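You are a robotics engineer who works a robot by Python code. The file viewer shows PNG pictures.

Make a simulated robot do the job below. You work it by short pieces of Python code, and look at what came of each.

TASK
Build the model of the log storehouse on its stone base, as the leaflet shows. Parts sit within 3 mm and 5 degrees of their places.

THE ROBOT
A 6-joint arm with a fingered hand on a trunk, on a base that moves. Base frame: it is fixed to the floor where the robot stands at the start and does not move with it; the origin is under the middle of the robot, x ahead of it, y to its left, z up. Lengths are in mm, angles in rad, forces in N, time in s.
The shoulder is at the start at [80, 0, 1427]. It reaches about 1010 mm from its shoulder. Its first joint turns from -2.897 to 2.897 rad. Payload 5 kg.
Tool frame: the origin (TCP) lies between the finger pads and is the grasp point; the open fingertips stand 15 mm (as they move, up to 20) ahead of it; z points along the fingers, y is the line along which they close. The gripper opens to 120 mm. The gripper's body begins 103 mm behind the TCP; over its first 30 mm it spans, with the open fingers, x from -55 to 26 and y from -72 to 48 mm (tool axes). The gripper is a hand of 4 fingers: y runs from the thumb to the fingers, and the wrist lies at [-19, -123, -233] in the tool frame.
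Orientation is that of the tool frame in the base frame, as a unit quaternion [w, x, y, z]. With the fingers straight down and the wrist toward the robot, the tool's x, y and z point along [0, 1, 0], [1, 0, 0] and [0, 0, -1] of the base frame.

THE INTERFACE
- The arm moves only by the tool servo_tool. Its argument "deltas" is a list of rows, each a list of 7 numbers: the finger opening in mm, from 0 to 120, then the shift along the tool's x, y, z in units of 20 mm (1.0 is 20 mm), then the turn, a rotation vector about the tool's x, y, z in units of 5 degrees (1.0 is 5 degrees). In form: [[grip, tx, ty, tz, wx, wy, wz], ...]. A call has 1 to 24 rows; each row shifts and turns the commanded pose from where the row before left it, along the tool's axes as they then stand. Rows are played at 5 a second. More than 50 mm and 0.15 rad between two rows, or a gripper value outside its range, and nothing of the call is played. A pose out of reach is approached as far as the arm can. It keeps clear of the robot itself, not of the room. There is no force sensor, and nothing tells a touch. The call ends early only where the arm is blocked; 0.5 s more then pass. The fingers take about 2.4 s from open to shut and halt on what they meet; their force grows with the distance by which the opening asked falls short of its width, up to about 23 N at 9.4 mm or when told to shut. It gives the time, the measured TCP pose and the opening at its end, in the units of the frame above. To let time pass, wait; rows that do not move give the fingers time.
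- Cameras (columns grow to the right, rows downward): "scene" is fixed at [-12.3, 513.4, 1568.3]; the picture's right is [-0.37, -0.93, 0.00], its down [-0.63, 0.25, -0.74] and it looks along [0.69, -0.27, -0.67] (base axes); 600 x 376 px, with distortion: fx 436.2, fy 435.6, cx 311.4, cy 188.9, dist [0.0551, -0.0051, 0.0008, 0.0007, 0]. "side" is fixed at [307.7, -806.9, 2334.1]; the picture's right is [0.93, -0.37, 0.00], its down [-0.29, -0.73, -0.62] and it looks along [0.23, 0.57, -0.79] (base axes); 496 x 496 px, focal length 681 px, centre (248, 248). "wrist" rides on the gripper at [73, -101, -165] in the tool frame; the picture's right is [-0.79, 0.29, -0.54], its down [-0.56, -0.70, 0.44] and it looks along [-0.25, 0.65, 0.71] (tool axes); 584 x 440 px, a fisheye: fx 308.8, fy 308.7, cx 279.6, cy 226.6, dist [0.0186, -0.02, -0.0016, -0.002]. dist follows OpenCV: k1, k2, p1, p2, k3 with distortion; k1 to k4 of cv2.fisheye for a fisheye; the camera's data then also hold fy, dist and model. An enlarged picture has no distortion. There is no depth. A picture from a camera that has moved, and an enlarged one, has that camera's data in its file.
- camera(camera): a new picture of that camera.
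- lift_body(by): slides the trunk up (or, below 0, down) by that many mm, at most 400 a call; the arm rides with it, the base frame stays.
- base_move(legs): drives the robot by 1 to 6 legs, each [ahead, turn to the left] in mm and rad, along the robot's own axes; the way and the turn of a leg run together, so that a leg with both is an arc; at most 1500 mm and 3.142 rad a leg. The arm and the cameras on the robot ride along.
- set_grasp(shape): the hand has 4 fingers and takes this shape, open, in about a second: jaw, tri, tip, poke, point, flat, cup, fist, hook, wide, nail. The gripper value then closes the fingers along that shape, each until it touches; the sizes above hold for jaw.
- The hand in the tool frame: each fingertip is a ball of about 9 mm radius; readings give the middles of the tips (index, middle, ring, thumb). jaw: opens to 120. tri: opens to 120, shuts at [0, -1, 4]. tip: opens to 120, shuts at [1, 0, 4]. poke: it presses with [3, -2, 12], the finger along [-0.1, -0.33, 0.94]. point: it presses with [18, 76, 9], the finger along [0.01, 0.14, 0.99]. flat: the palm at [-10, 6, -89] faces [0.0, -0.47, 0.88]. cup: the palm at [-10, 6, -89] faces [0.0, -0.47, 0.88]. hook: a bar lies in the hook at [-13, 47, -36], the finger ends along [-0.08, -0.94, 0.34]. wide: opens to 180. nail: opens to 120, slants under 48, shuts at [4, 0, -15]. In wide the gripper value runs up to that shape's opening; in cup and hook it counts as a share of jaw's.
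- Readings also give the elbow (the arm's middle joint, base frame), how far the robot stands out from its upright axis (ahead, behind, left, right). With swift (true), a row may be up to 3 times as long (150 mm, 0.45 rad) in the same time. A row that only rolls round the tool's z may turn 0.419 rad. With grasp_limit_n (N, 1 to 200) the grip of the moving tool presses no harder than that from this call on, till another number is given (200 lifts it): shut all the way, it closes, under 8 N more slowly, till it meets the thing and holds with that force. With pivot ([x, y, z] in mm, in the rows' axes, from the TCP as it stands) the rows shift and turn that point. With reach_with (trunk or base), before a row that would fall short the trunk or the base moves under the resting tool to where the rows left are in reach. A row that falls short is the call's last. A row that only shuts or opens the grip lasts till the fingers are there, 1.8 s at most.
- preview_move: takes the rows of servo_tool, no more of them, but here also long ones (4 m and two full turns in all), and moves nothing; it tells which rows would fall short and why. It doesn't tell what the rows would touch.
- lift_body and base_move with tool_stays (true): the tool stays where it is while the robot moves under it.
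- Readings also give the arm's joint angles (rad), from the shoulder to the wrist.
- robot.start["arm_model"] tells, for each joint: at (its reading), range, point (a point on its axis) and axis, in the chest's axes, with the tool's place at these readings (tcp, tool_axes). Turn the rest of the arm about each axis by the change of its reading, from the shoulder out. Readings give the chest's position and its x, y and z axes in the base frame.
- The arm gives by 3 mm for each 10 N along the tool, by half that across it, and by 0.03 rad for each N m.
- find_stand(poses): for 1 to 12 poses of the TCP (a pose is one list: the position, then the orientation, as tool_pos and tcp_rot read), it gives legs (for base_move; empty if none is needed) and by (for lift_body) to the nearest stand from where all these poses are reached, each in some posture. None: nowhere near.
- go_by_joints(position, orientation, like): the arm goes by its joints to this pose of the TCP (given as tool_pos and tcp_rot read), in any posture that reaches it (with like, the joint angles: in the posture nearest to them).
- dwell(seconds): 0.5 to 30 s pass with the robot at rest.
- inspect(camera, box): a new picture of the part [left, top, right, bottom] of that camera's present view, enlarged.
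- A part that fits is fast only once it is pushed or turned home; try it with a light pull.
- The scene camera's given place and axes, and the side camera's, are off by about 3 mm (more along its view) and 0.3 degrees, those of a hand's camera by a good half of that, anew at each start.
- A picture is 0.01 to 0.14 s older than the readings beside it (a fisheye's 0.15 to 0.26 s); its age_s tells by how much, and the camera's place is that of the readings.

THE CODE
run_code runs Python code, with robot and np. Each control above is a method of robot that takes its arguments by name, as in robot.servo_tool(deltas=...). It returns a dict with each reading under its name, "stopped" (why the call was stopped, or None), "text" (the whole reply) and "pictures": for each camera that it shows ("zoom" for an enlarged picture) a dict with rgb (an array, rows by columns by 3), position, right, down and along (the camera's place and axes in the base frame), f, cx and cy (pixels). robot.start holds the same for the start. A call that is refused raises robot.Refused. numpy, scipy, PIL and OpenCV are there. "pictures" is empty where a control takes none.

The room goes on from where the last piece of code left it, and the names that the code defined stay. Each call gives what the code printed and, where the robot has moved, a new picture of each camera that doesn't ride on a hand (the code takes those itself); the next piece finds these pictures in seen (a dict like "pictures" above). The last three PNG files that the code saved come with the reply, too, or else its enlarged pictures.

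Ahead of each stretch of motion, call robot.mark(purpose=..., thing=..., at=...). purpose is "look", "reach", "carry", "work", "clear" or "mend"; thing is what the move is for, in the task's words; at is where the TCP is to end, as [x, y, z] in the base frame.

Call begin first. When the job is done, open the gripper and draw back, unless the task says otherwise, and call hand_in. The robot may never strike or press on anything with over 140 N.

Request:
begin()

```text
The code runs in /workdir/runs/start0.
time_s: 0.0
tool_pos: [678.4, -356.7, 1022.8]
tcp_rot: [-0.001, 0.707, 0.707, -0.001]
gripper_width: 119.5
shape: jaw
fingertips: [[8.3, 68.8, 3.2], [-13.7, 69.6, 4.8], [-35.9, 69.7, 0.1], [0.7, -68.7, 2.2]]
joint angles: [0.679, 0.663, 0.0, 1.405, 0.391, -1.534, -0.585]
elbow: [298.6, -177.2, 1128.7]
trunk travel left (down, up): [-706.0, 134.0]
robot x, y, heading: [-1.2, 0.2, 0.001]
stands out: [770.0, 296.0, 338.0, 429.0]
chest position: [11.1, 0.1, 1429.2]
chest axes: [[1.0, 0.0, -0.0074], [0.0, 1.0, -0.0001], [0.0074, 0.0001, 1.0]]
at 0 s; pictures: scene, side
```

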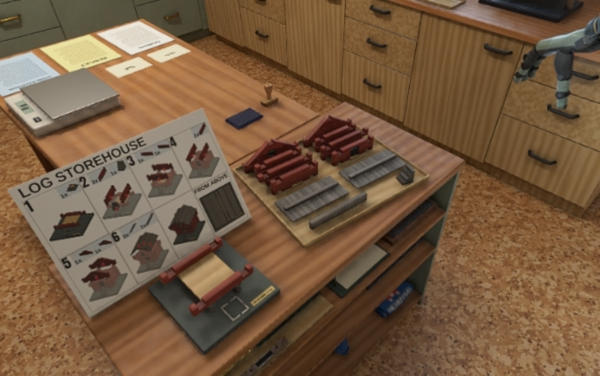

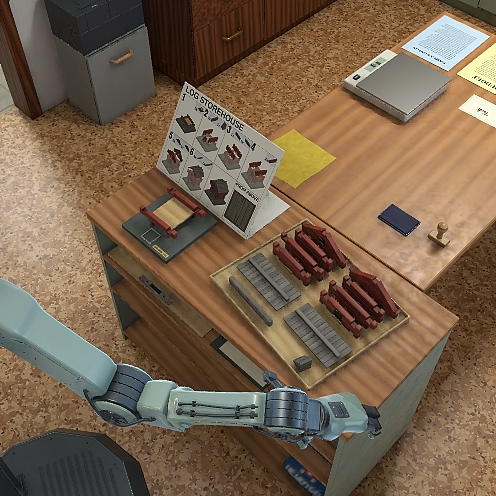

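```python
print(robot.start.keys())
print(robot.start['arm_model'])
from PIL import Image
def save(p,name):
    Image.fromarray(np.asarray(p['rgb']).astype(np.uint8)).save(name)
def zoom(cam,box,name):
    r=robot.inspect(camera=cam,box=box)
    p=r['pictures']['zoom']
    save(p,name)
    return p
p=zoom('scene',[0,100,260,320],'a.png')
print({k:v for k,v in p.items() if k!='rgb'},p['rgb'].shape)
p=zoom('scene',[230,100,440,260],'b.png')
p=zoom('scene',[140,225,290,360],'c.png')
```

```text
dict_keys(['stopped', 'text', 'time_s', 'tool_pos', 'tcp_rot', 'gripper_width', 'shape', 'fingertips', 'joint angles', 'elbow', 'trunk travel left (down, up)', 'robot x, y, heading', 'stands out', 'chest position', 'chest axes', 'pictures', 'arm_model'])
{'at': [0.67823, 0.66357, 0.0, 1.40482, 0.39043, -1.53484, -0.58486], 'range': [[-2.86234, 2.86234], [-1.15192, 2.16421], [0.0, 0.0], [0.03491, 2.56563], [-2.86234, 2.86234], [-2.00713, 2.00713], [-3.00197, 3.00197]], 'point': [[68.6, -0.2, 104.2], [69.4, -0.2, -0.8], [128.7, -47.4, -96.6], [290.6, -176.6, -296.1], [379.3, -248.1, -277.6], [536.6, -375.6, -166.1], [579.5, -375.6, -221.5]], 'axis': [[0.0074, 0.0001, -1.0], [-0.6274, -0.7787, -0.0048], [0.0, 0.0, 0.0], [-0.6274, -0.7787, -0.0048], [0.6808, -0.5514, 0.4822], [-0.4362, -0.834, -0.3378], [0.6126, -0.0002, -0.7904]], 'slides': [False, False, False, False, False, False, False], 'tcp': [662.7, -356.2, -397.5], 'tool_axes': [[-0.0001, 1.0, -0.0004], [0.9999, 0.0001, 0.0135], [0.0135, -0.0004, -0.9999]]}
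{'position': array([ -12.3,  513.4, 1568.3]), 'right': array([-0.3668, -0.9303,  0.    ]), 'down': array([-0.6279,  0.2476, -0.7379]), 'along': array([ 0.6864, -0.2707, -0.6749]), 'f': 748.9, 'cx': 526.1, 'cy': 152.5, 'age_s': 0.11} (377, 600, 3)
at 0 s; pictures: a.png, b.png, c.png
```

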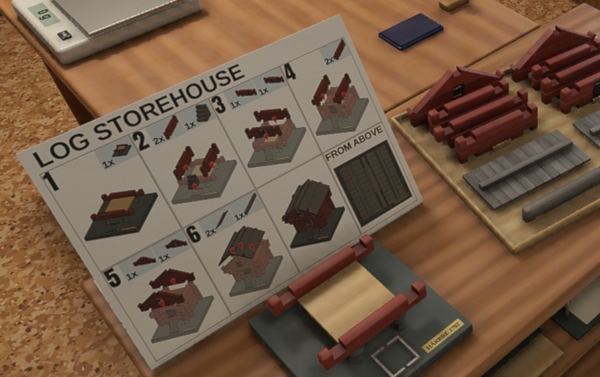

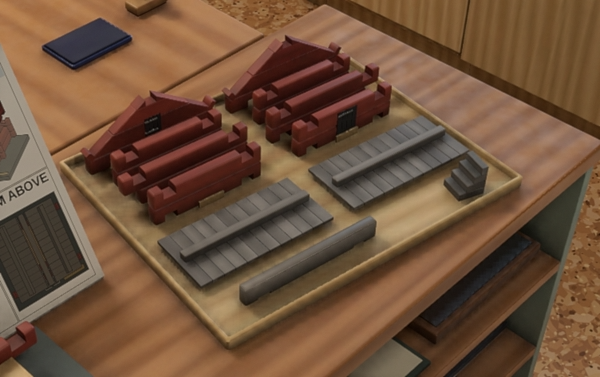

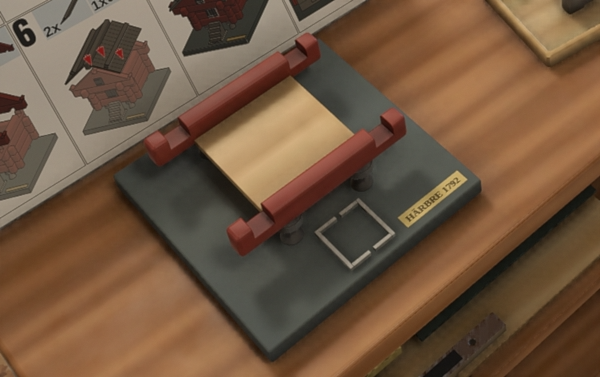

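```python
p=zoom('scene',[20,170,120,250],'a.png')
p=zoom('scene',[80,140,180,220],'b.png')
p=zoom('scene',[140,115,240,195],'c.png')
```

```text
at 0 s; pictures: a.png, b.png, c.png
```

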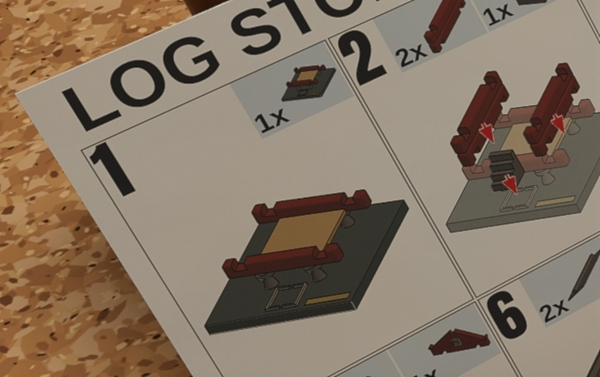

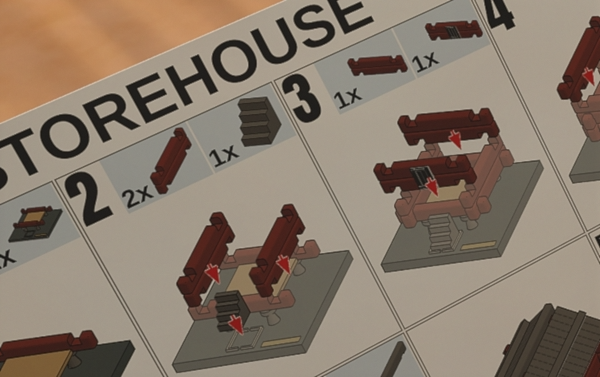

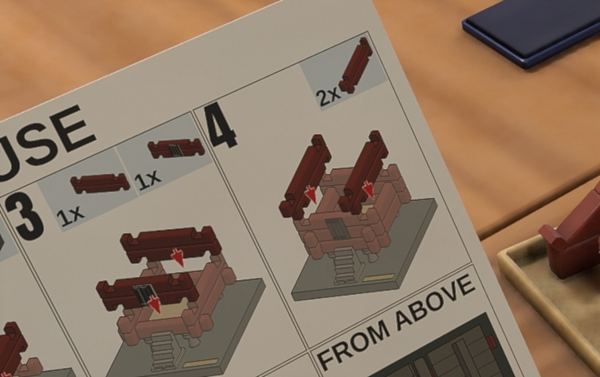

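```python
p=zoom('scene',[50,235,150,315],'a.png')
p=zoom('scene',[105,205,205,285],'b.png')
p=zoom('scene',[160,170,260,250],'c.png')
```

```text
at 0 s; pictures: a.png, b.png, c.png
```

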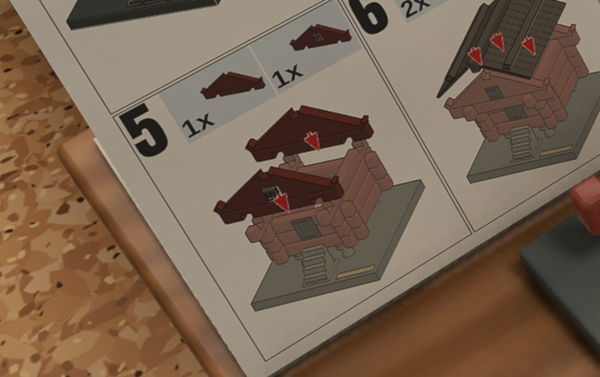

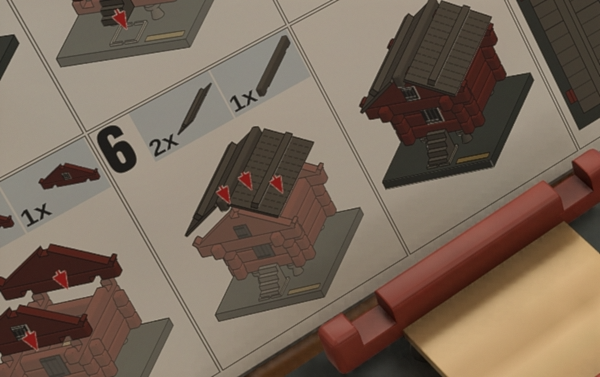

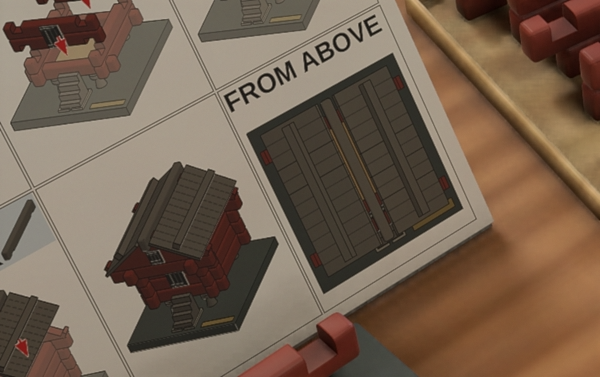

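```python
p=zoom('side',[150,80,300,240],'a.png')
p=zoom('side',[110,170,230,280],'b.png')
p=zoom('side',[205,210,415,400],'c.png')
```

```text
at 0 s; pictures: a.png, b.png, c.png
```

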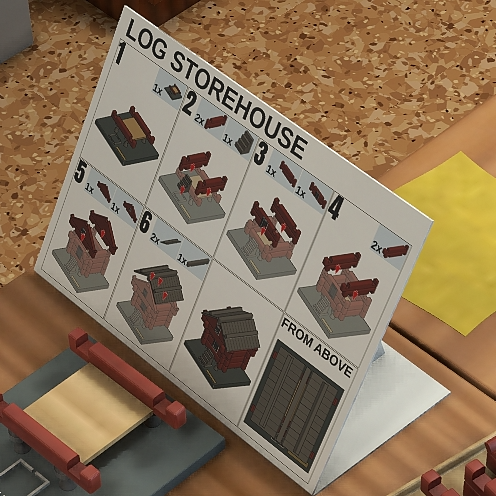

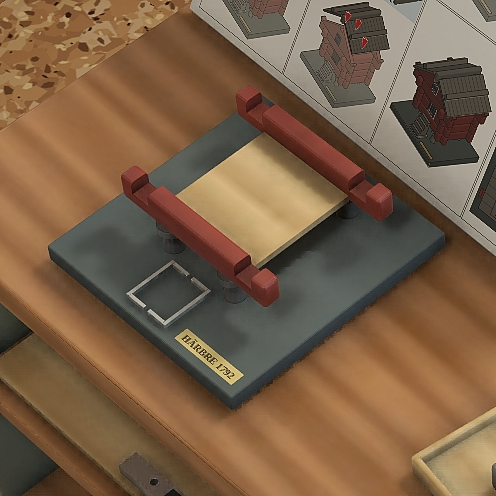

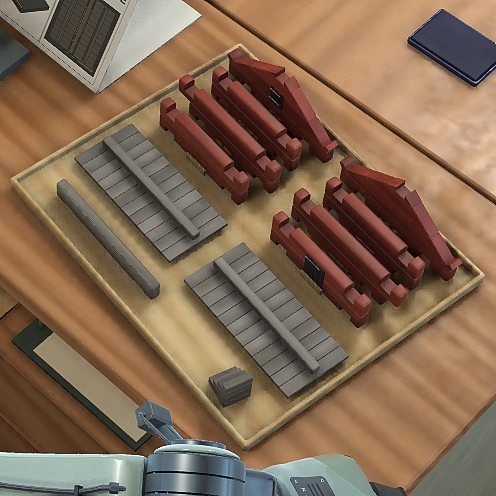

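```python
p=zoom('scene',[235,130,335,200],'a.png')
p=zoom('scene',[295,105,395,175],'b.png')
p=zoom('scene',[265,170,375,240],'c.png')
```

```text
at 0 s; pictures: a.png, b.png, c.png
```

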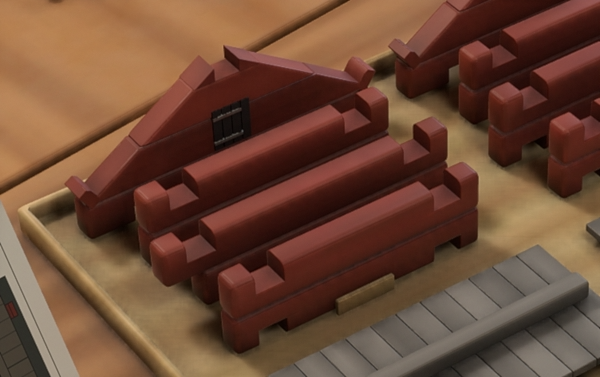

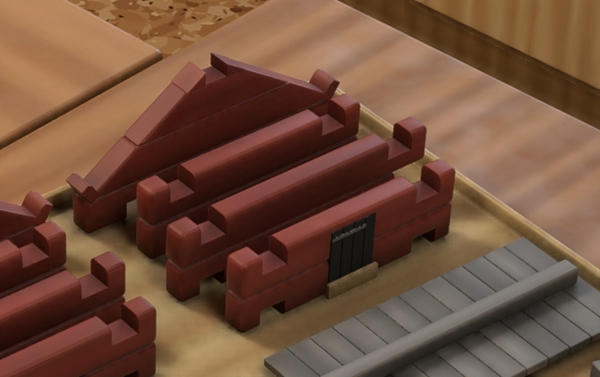

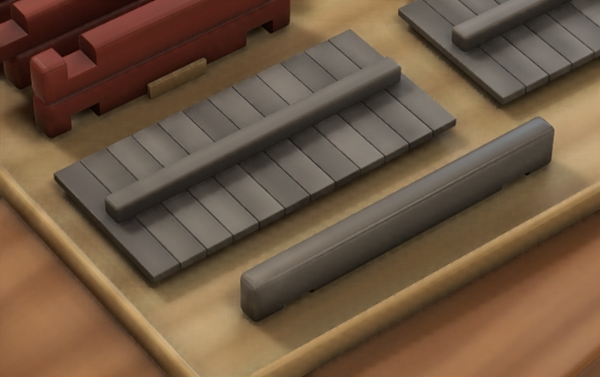

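```python
p=zoom('side',[265,215,355,305],'a.png')
p=zoom('side',[312,260,402,350],'b.png')
p=zoom('side',[275,295,365,385],'c.png')
```

```text
at 0 s; pictures: a.png, b.png, c.png
```

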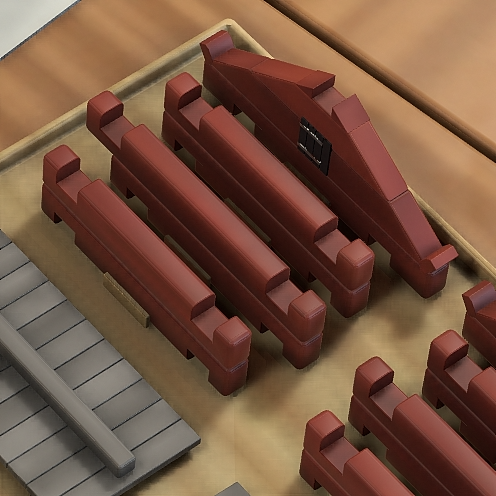

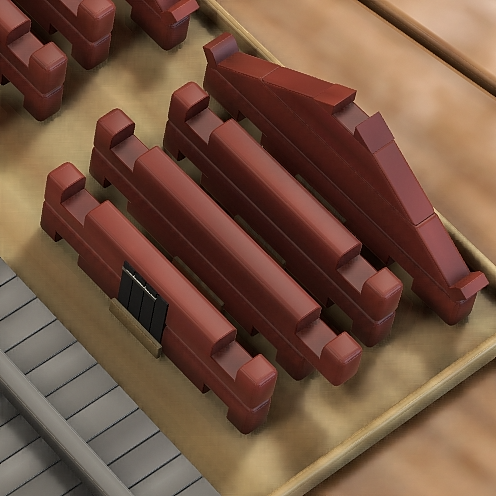

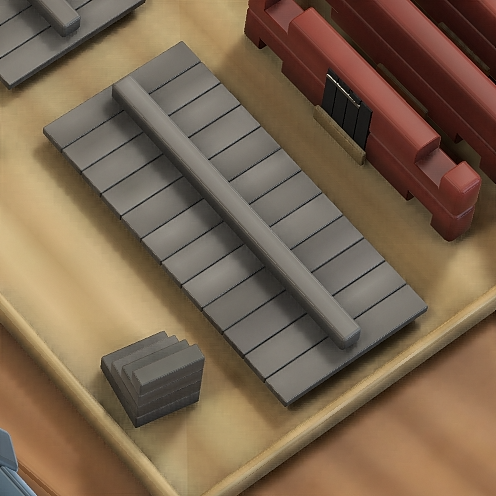

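```python
p=zoom('scene',[330,135,430,200],'a.png')
p=zoom('scene',[160,230,260,325],'b.png')
r=robot.camera(camera='wrist'); save(r['pictures']['wrist'],'c.png'); print({k:v for k,v in r['pictures']['wrist'].items() if k!='rgb'})
print(r['text'])
for k,v in robot.start['pictures'].items(): print(k,{a:b for a,b in v.items() if a!='rgb'})
```

```text
{'position': array([ 576.9, -282. , 1187.1]), 'right': array([ 0.2885, -0.7891,  0.5423]), 'down': array([-0.7008, -0.5599, -0.442 ]), 'along': array([ 0.6525, -0.2525, -0.7145]), 'f': 308.8, 'cx': 279.6, 'cy': 226.6, 'fy': 308.7, 'dist': array([ 0.0186, -0.02  , -0.0016, -0.002 ]), 'model': 'fisheye', 'age_s': 0.172}
taken
scene {'position': array([ -12.3,  513.4, 1568.3]), 'right': array([-0.3668, -0.9303,  0.    ]), 'down': array([-0.6279,  0.2476, -0.7379]), 'along': array([ 0.6864, -0.2707, -0.6749]), 'f': 436.2, 'cx': 311.4, 'cy': 188.9, 'fy': 435.6, 'dist': array([ 0.0551, -0.0051,  0.0008,  0.0007,  0.    ]), 'model': 'radial', 'age_s': 0.11}
wrist {'position': array([ 576.9, -282. , 1187.1]), 'right': array([ 0.2885, -0.7891,  0.5423]), 'down': array([-0.7008, -0.5599, -0.442 ]), 'along': array([ 0.6525, -0.2525, -0.7145]), 'f': 308.8, 'cx': 279.6, 'cy': 226.6, 'fy': 308.7, 'dist': array([ 0.0186, -0.02  , -0.0016, -0.002 ]), 'model': 'fisheye', 'age_s': 0.172}
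side {'position': array([ 307.7, -806.9, 2334.1]), 'right': array([ 0.9271, -0.3749,  0.    ]), 'down': array([-0.2947, -0.7288, -0.6181]), 'along': array([ 0.2317,  0.573 , -0.7861]), 'f': 681.4, 'cx': 248.0, 'cy': 248.0, 'age_s': 0.092}
at 0 s; pictures: a.png, b.png, c.png
```

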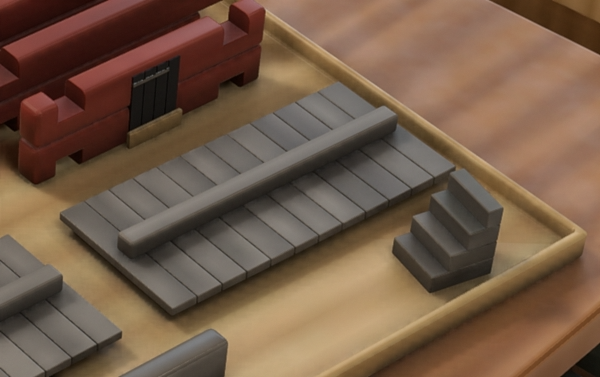

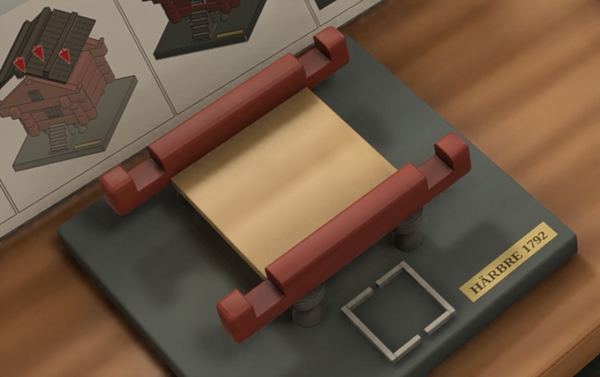

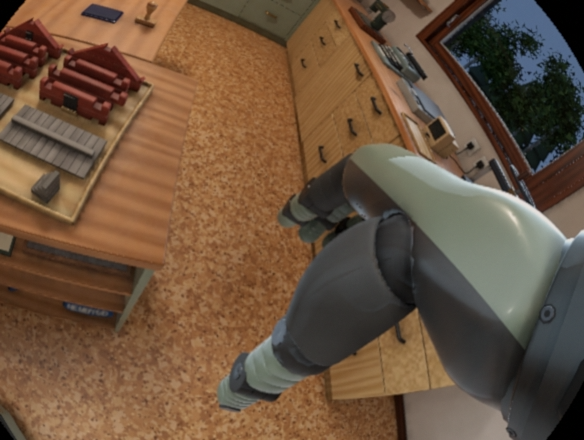

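```python
import cv2, pickle, time
from scipy.spatial.transform import Rotation as Rot
from scipy.optimize import least_squares
class Cam:
    def __init__(s,p,name=''):
        s.rgb=np.asarray(p['rgb']).astype(np.uint8) if p.get('rgb') is not None else None
        s.C=np.array(p['position'],float)
        R=np.array([p['right'],p['down'],p['along']],float)
        U,_,Vt=np.linalg.svd(R); s.R=U@Vt
        s.f=p['f']; s.fy=p.get('fy',p['f']); s.cx=p['cx']; s.cy=p['cy']
        s.model=p.get('model'); s.dist=p.get('dist'); s.name=name
    def proj(s,X):
        X=np.atleast_2d(np.asarray(X,float)); Y=(X-s.C)@s.R.T
        if s.model=='fisheye':
            r=np.hypot(Y[:,0],Y[:,1]); th=np.arctan2(r,Y[:,2]); k=s.dist
            td=th*(1+k[0]*th**2+k[1]*th**4+k[2]*th**6+k[3]*th**8); sc=td/np.maximum(r,1e-9)
            x=Y[:,0]*sc;y=Y[:,1]*sc
        else:
            x=Y[:,0]/Y[:,2];y=Y[:,1]/Y[:,2]
            if s.model=='radial':
                k1,k2,p1,p2,k3=s.dist; r2=x*x+y*y; q=1+k1*r2+k2*r2*r2
                x,y=x*q+2*p1*x*y+p2*(r2+2*x*x),y*q+p1*(r2+2*y*y)+2*p2*x*y
        return np.c_[s.f*x+s.cx,s.fy*y+s.cy]
    def ray(s,uv):
        uv=np.atleast_2d(np.asarray(uv,float))
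        K=np.array([[s.f,0,s.cx],[0,s.fy,s.cy],[0,0,1]])
        if s.model=='fisheye': xy=cv2.fisheye.undistortPoints(uv[:,None,:],K,np.array(s.dist))[:,0]
        elif s.model=='radial': xy=cv2.undistortPoints(uv[:,None,:],K,np.array(s.dist))[:,0]
        else: xy=(uv-[s.cx,s.cy])/[s.f,s.fy]
        d=np.c_[xy,np.ones(len(xy))]@s.R
        return d/np.linalg.norm(d,axis=1)[:,None]
    def onz(s,uv,z):
        d=s.ray(uv); t=(z-s.C[2])/d[:,2]; return s.C+d*t[:,None]
def tri(obs):
    A=np.zeros((3,3));b=np.zeros(3)
    for c,uv in obs:
        d=c.ray(uv)[0]; P=np.eye(3)-np.outer(d,d); A+=P; b+=P@c.C
    X=np.linalg.solve(A,b)
    e=[np.linalg.norm(np.cross(c.ray(uv)[0],X-c.C)) for c,uv in obs]
    return X,np.array(e)
def Z(cam,box):
    return Cam(robot.inspect(camera=cam,box=[float(b) for b in box])['pictures']['zoom'],cam)
t=time.time()
for box in ([160,230,260,292],[160,230,240,280],[300,100,400,162]):
    c=Z('scene',box); print(c.f,c.cx,c.cy,c.rgb.shape,c.R[2])
for box in ([130,180,212,262],[130,180,190,240]):
    c=Z('side',box); print(c.f,c.cx,c.cy,c.rgb.shape,c.R[2])
for box in ([0,30,100,105],[200,200,300,275]):
    c=Z('wrist',box); print(c.f,c.cx,c.cy,c.rgb.shape,c.R[2],c.model)
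print(time.time()-t)
print(robot.dwell.__doc__)
```

```text
2636.1 909.2 -245.8 (377, 600, 3) [ 0.68643858 -0.2706826  -0.67493185]
3287.6 1135.1 -307.9 (377, 600, 3) [ 0.68643858 -0.2706826  -0.67493185]
2623.2 68.5 536.2 (377, 600, 3) [ 0.68643858 -0.2706826  -0.67493185]
4121.5 713.8 411.3 (496, 496, 3) [ 0.2317084   0.57300927 -0.78611169]
5632.7 975.5 562.1 (496, 496, 3) [ 0.2317084   0.57300927 -0.78611169]
349.1 748.5 748.5 (584, 584, 3) [ 0.65245868 -0.25251369 -0.71451698] None
1759.3 466.7 227.4 (584, 584, 3) [ 0.65245868 -0.25251369 -0.71451698] None
6.419428110122681
None
at 0 s; pictures: 027_zoom.png, 028_zoom.png, 029_zoom.png
```

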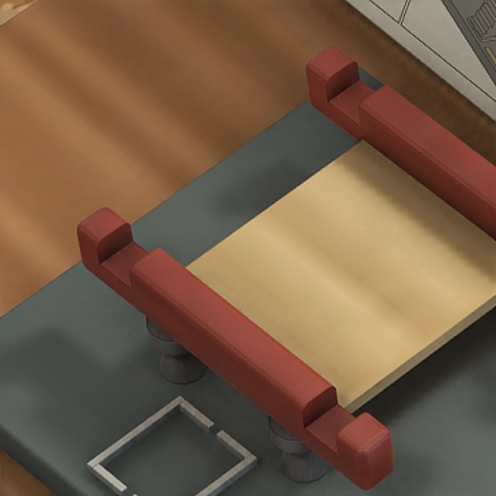

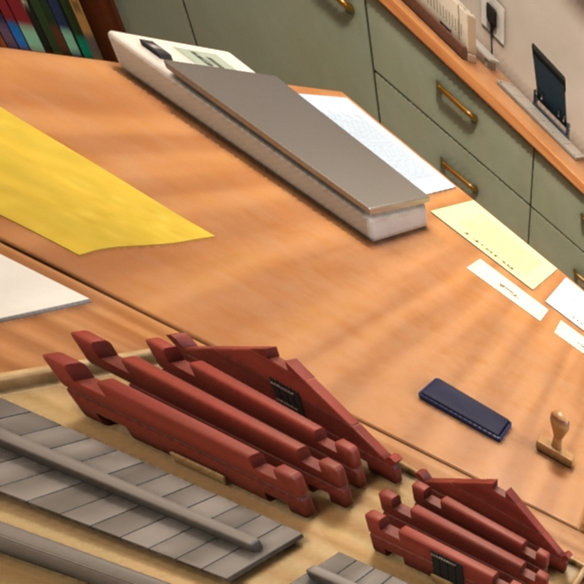

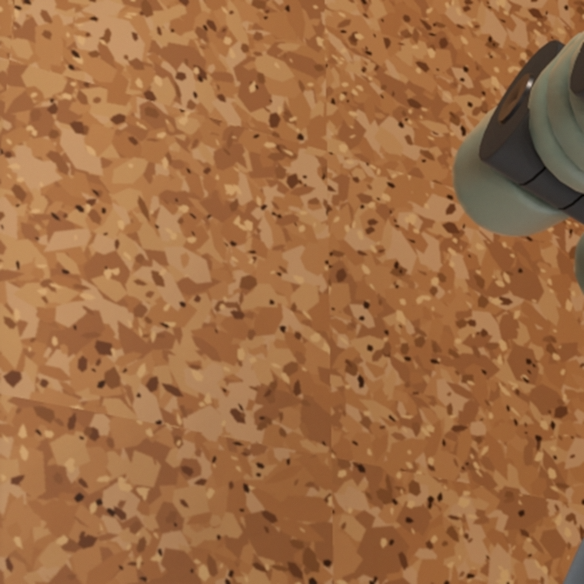

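```python
def mosaic(cam,box,tw=None,th=None):
    l,t,r,b=box
    if tw is None: tw,th={'scene':(96,60),'side':(80,80),'wrist':(90,90)}[cam]
    nx=max(1,int(np.ceil((r-l-tw)/(tw-8)))+1); ny=max(1,int(np.ceil((b-t-th)/(th-8)))+1)
    xs=np.linspace(l,max(l,r-tw),nx); ys=np.linspace(t,max(t,b-th),ny)
    tiles=[Z(cam,[x,y,x+tw,y+th]) for y in ys for x in xs]
    f={'scene':2640.,'side':4200.,'wrist':1850.}[cam]
    ex=[]
    for c in tiles:
        h,w=c.rgb.shape[:2]; ex.append([(0-c.cx)/c.f*f,(0-c.cy)/c.f*f,(w-1-c.cx)/c.f*f,(h-1-c.cy)/c.f*f])
    ex=np.array(ex); x0,y0=np.floor(ex[:,:2].min(0)); x1,y1=ex[:,2:].max(0)
    W=int(x1-x0);H=int(y1-y0)
    acc=np.zeros((H,W,3),np.float32);wt=np.zeros((H,W),np.float32)
    for c in tiles:
        h,w=c.rgb.shape[:2]; s=f/c.f
        M=np.array([[s,0,-c.cx*s-x0],[0,s,-c.cy*s-y0]])
        wy=np.minimum(np.arange(h)+.01,np.arange(h)[::-1]+.01);wx=np.minimum(np.arange(w)+.01,np.arange(w)[::-1]+.01)
        ww=np.minimum(np.minimum.outer(wy,wx),30).astype(np.float32)
        im=cv2.warpAffine(c.rgb.astype(np.float32),M,(W,H),flags=cv2.INTER_CUBIC,borderMode=cv2.BORDER_REPLICATE)
        wm=cv2.warpAffine(ww,M,(W,H),flags=cv2.INTER_LINEAR)
        acc+=im*wm[...,None];wt+=wm
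    img=np.clip(acc/np.maximum(wt,1e-6)[...,None],0,255).astype(np.uint8)
    c=tiles[0]
    return Cam(dict(rgb=img,position=c.C,right=c.R[0],down=c.R[1],along=c.R[2],f=f,cx=-x0,cy=-y0),cam)
def show(c,box=None,name='a.png',W=1100,segs=None,pts=None,grid=True,gamma=0.8,col=(0,255,255)):
    h,w=c.rgb.shape[:2]
    if box is None: box=[0,0,w,h]
    l,t,r,b=box; s=W/max(r-l,b-t)
    M=np.array([[s,0,-l*s],[0,s,-t*s]],float)
    im=cv2.warpAffine(c.rgb,M,(int((r-l)*s),int((b-t)*s)),flags=cv2.INTER_CUBIC)
    im=(255*(im/255.)**gamma).astype(np.uint8).copy()
    if grid:
        st=[k for k in (5,10,20,50,100,200) if k*s>=55][0]
        for x in range(int(np.ceil(l/st))*st,int(r),st):
            X=int(round((x-l)*s)); cv2.line(im,(X,0),(X,8),(255,255,0),1); cv2.putText(im,str(x),(X-12,20),0,0.38,(255,255,0),1,cv2.LINE_AA)
            for y in range(int(np.ceil(t/st))*st,int(b),st):
                Y=int(round((y-t)*s)); cv2.circle(im,(X,Y),1,(255,255,0),-1)
        for y in range(int(np.ceil(t/st))*st,int(b),st):
            Y=int(round((y-t)*s)); cv2.line(im,(0,Y),(8,Y),(255,255,0),1); cv2.putText(im,str(y),(10,Y+4),0,0.38,(255,255,0),1,cv2.LINE_AA)
    if segs is not None:
        for sg in segs:
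            P=np.linspace(sg[0],sg[1],8 if c.model else 2); uv=(c.proj(P)-[l,t])*s
            if np.abs(uv).max()<1e5:
                cv2.polylines(im,[np.round(uv*16).astype(np.int32)],False,sg[2] if len(sg)>2 else col,1,cv2.LINE_AA,4)
    if pts is not None:
        for u in (c.proj(pts)-[l,t])*s:
            cv2.circle(im,tuple(int(v) for v in np.round(u*16)),3*16,(0,255,0),1,cv2.LINE_AA,4)
    if name: Image.fromarray(im).save(name)
    return im
t0=time.time()
S0=mosaic('scene',[140,100,440,360]); D0=mosaic('side',[115,175,415,395])
print(S0.rgb.shape,D0.rgb.shape,time.time()-t0)
show(S0,None,'a.png',1500); show(D0,None,'b.png',1500)
```

```text
(1568, 1806, 3) (1355, 1848, 3) 20.508200883865356
at 0 s; pictures: a.png, b.png
```

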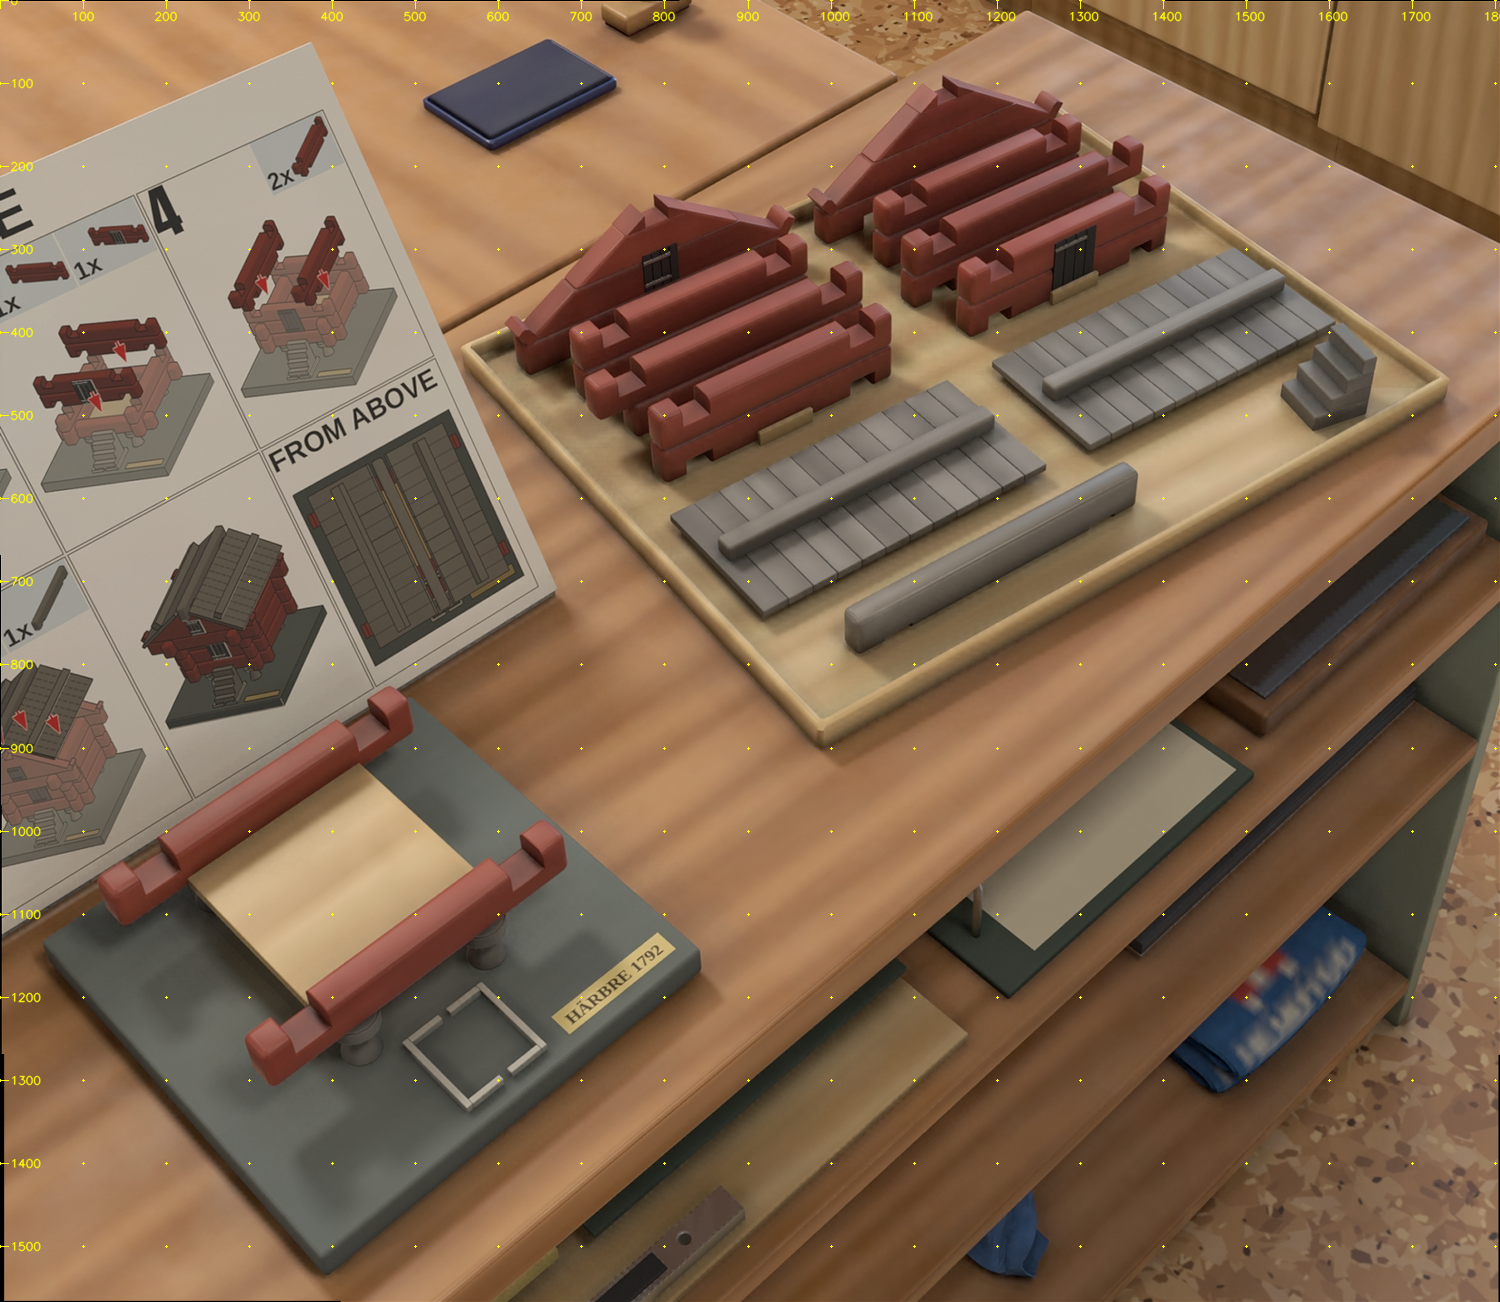

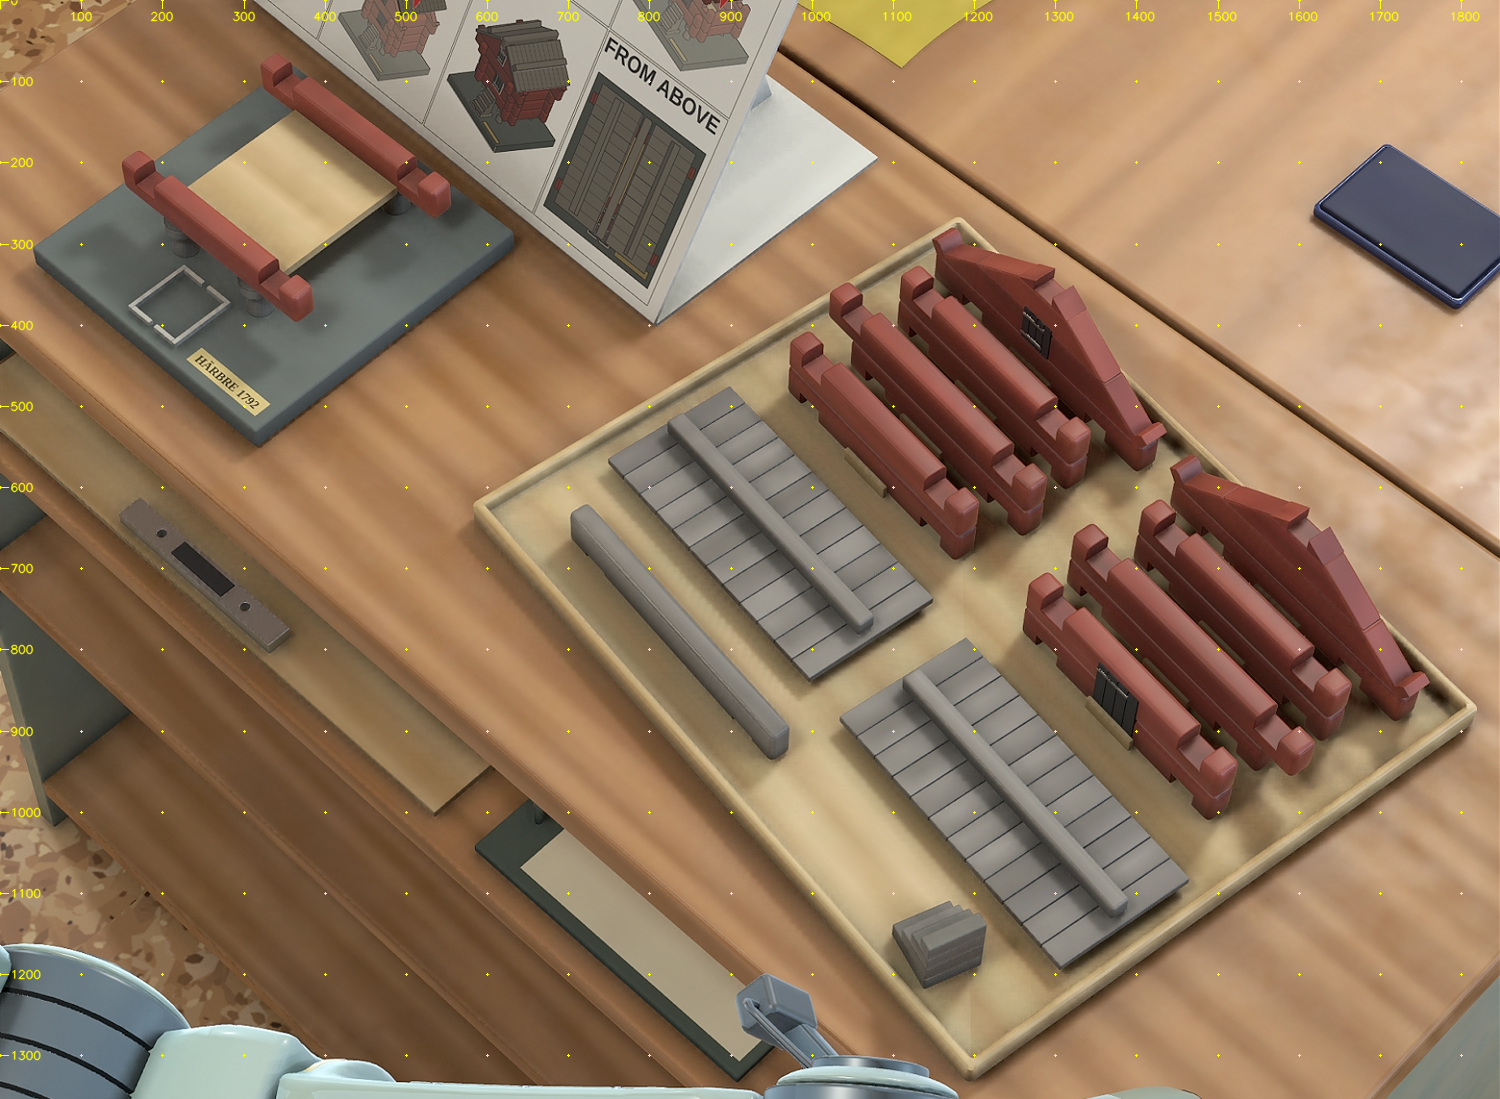

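```python
W0=Cam(robot.camera(camera='wrist')['pictures']['wrist'],'wrist')
Wa=Z('wrist',[0,110,110,220]); Wb=Z('wrist',[35,35,155,155])
print(Wa.f,Wb.f)
show(Wa,None,'a.png',1100); show(Wb,None,'b.png',1100)
show(S0,[30,800,870,1560],'c.png',1400)
```

```text
747.4 707.3
at 0 s; pictures: a.png, b.png, c.png
```

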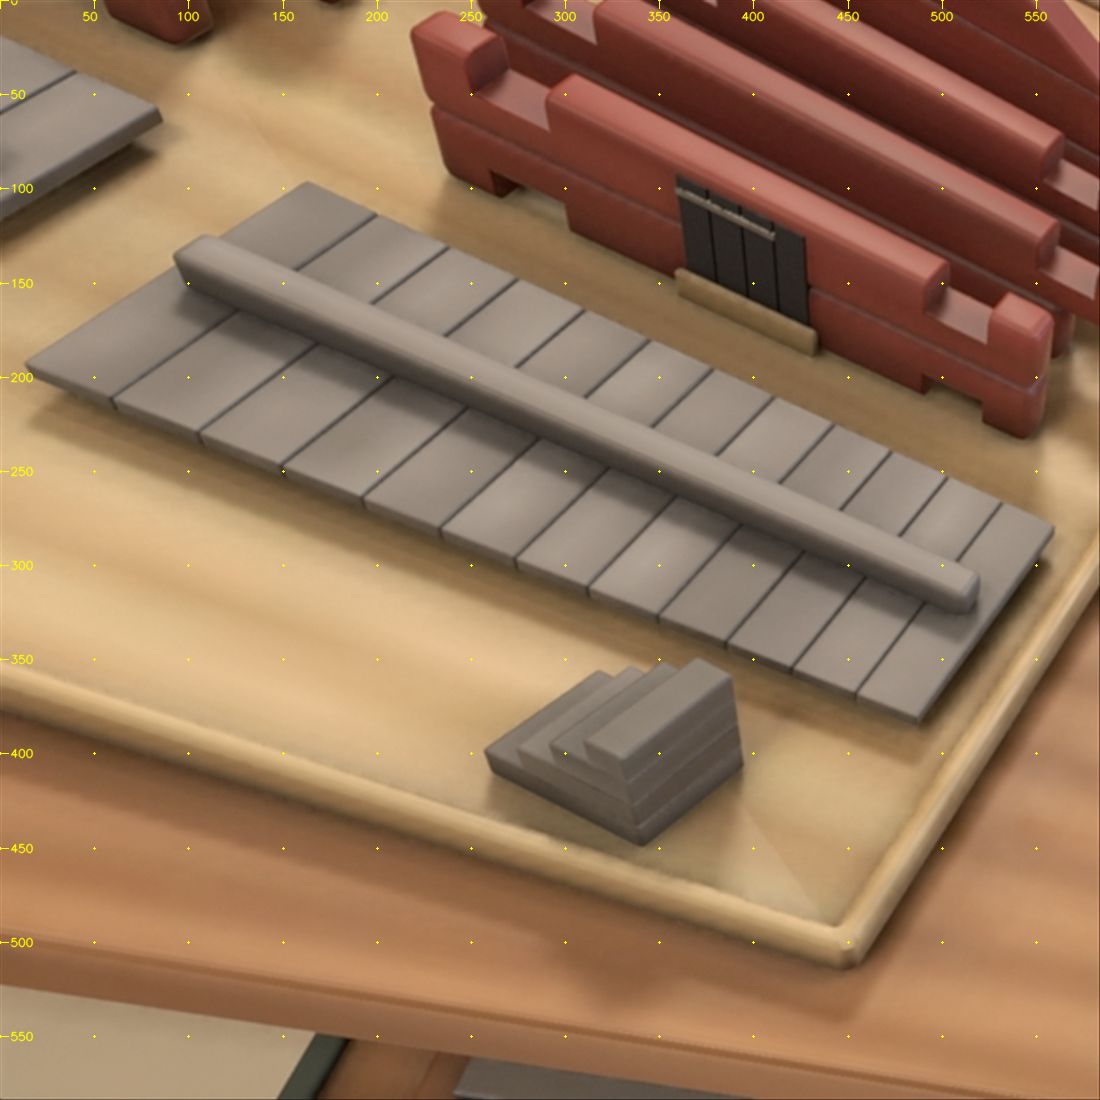

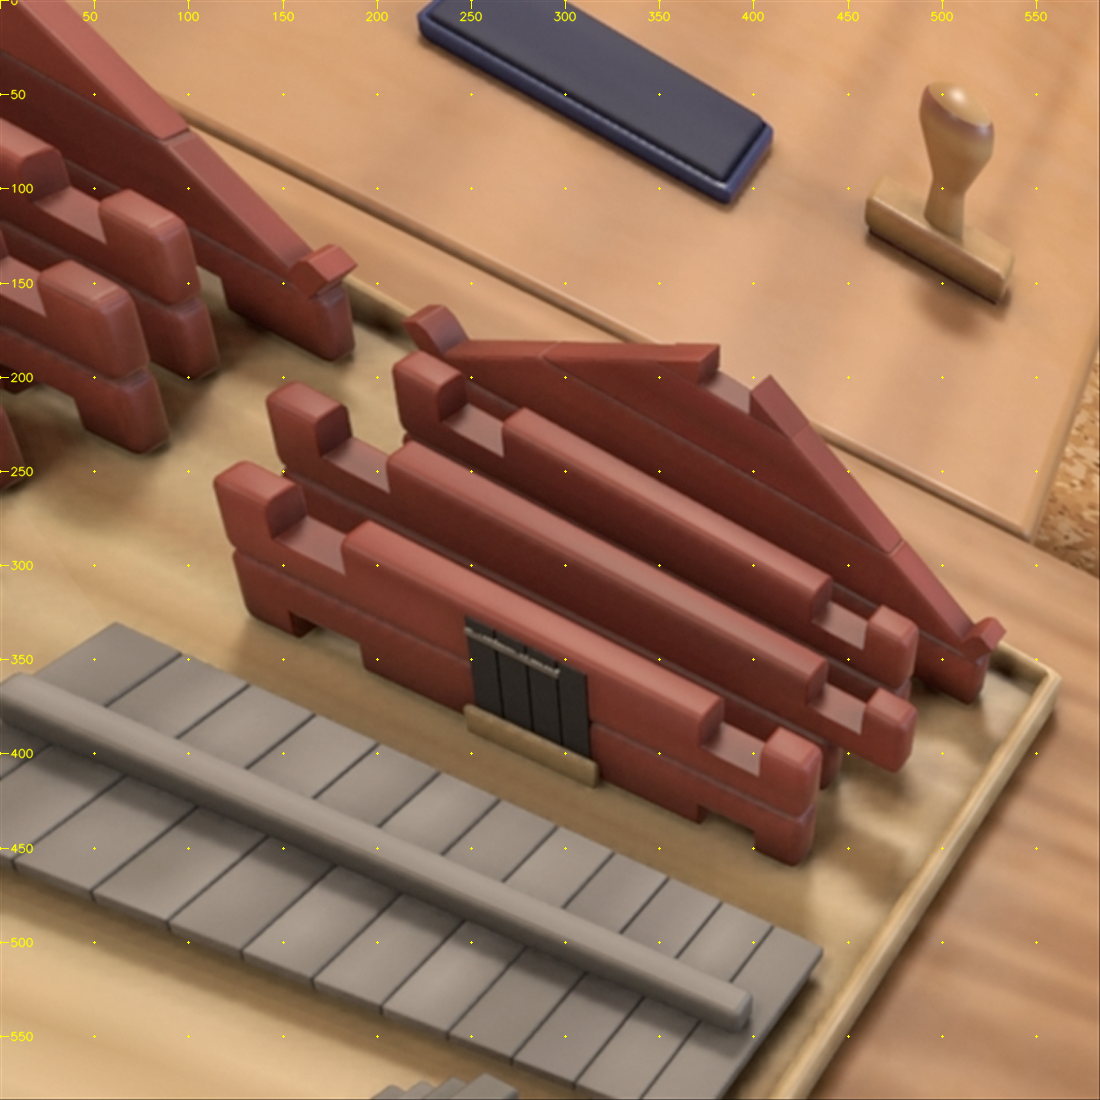

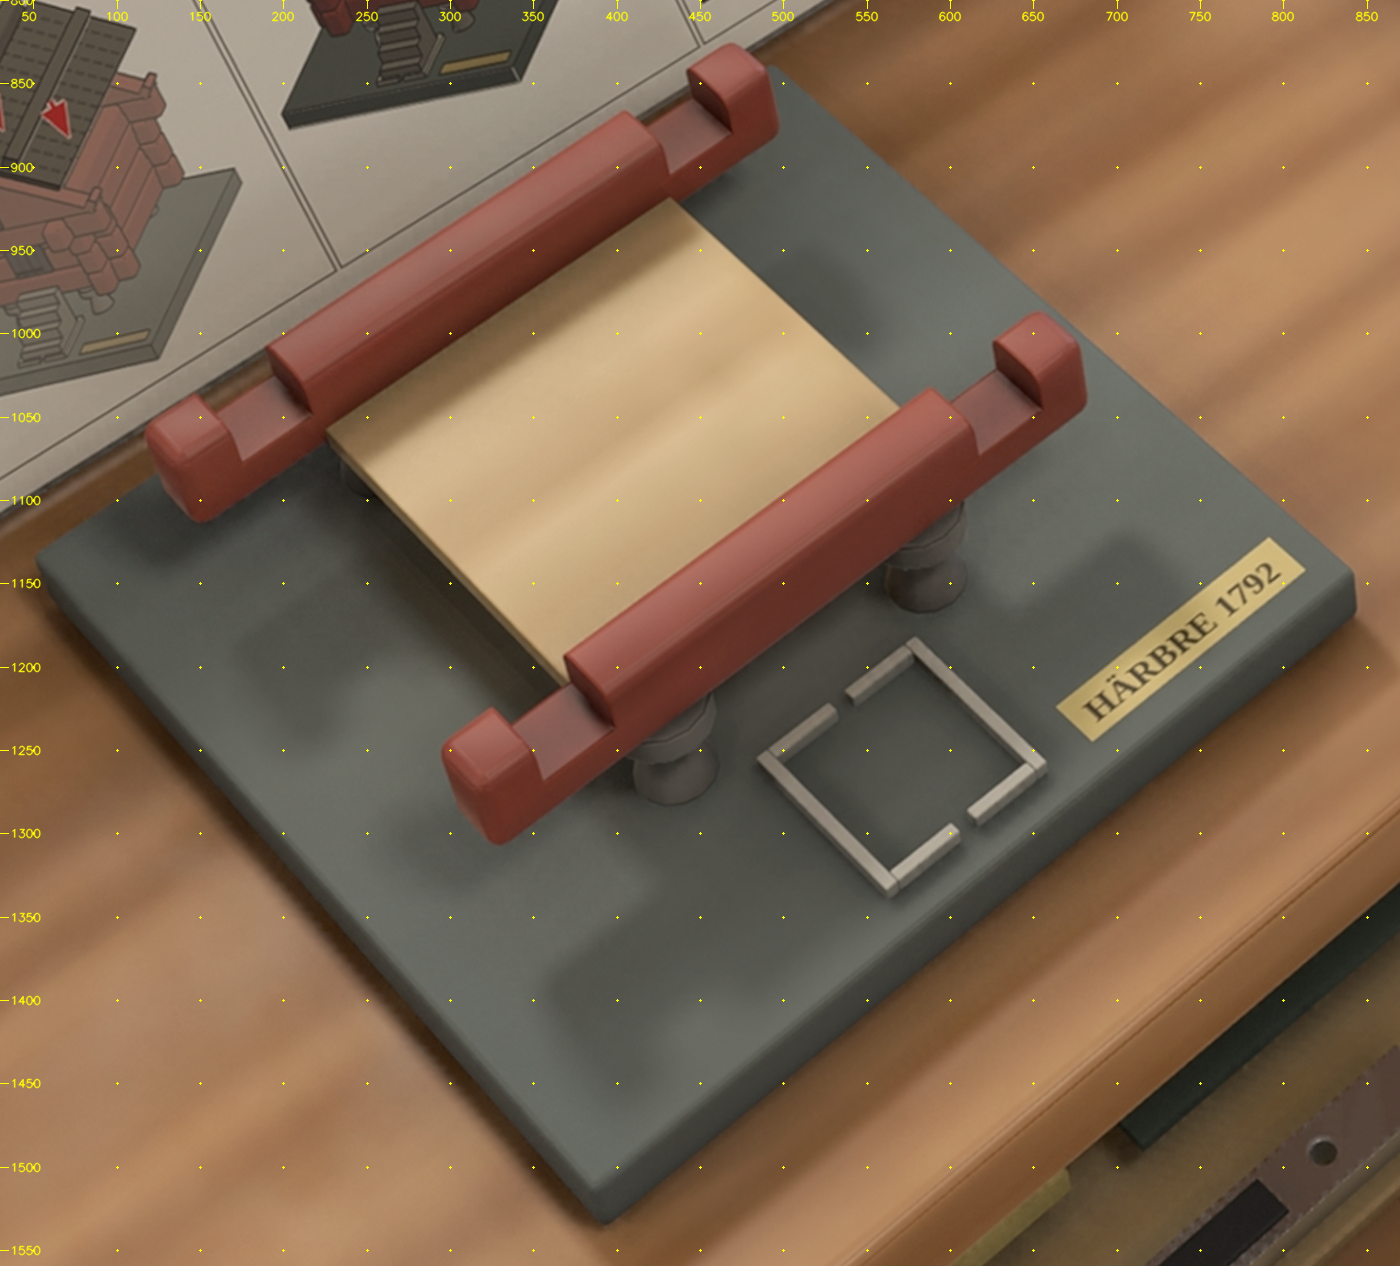

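```python
show(D0,[20,50,660,560],'a.png',1280); show(S0,[780,260,1700,820],'b.png',1840); show(D0,[680,450,1500,1250],'c.png',1640)
```

```text
at 0 s; pictures: a.png, b.png, c.png
```

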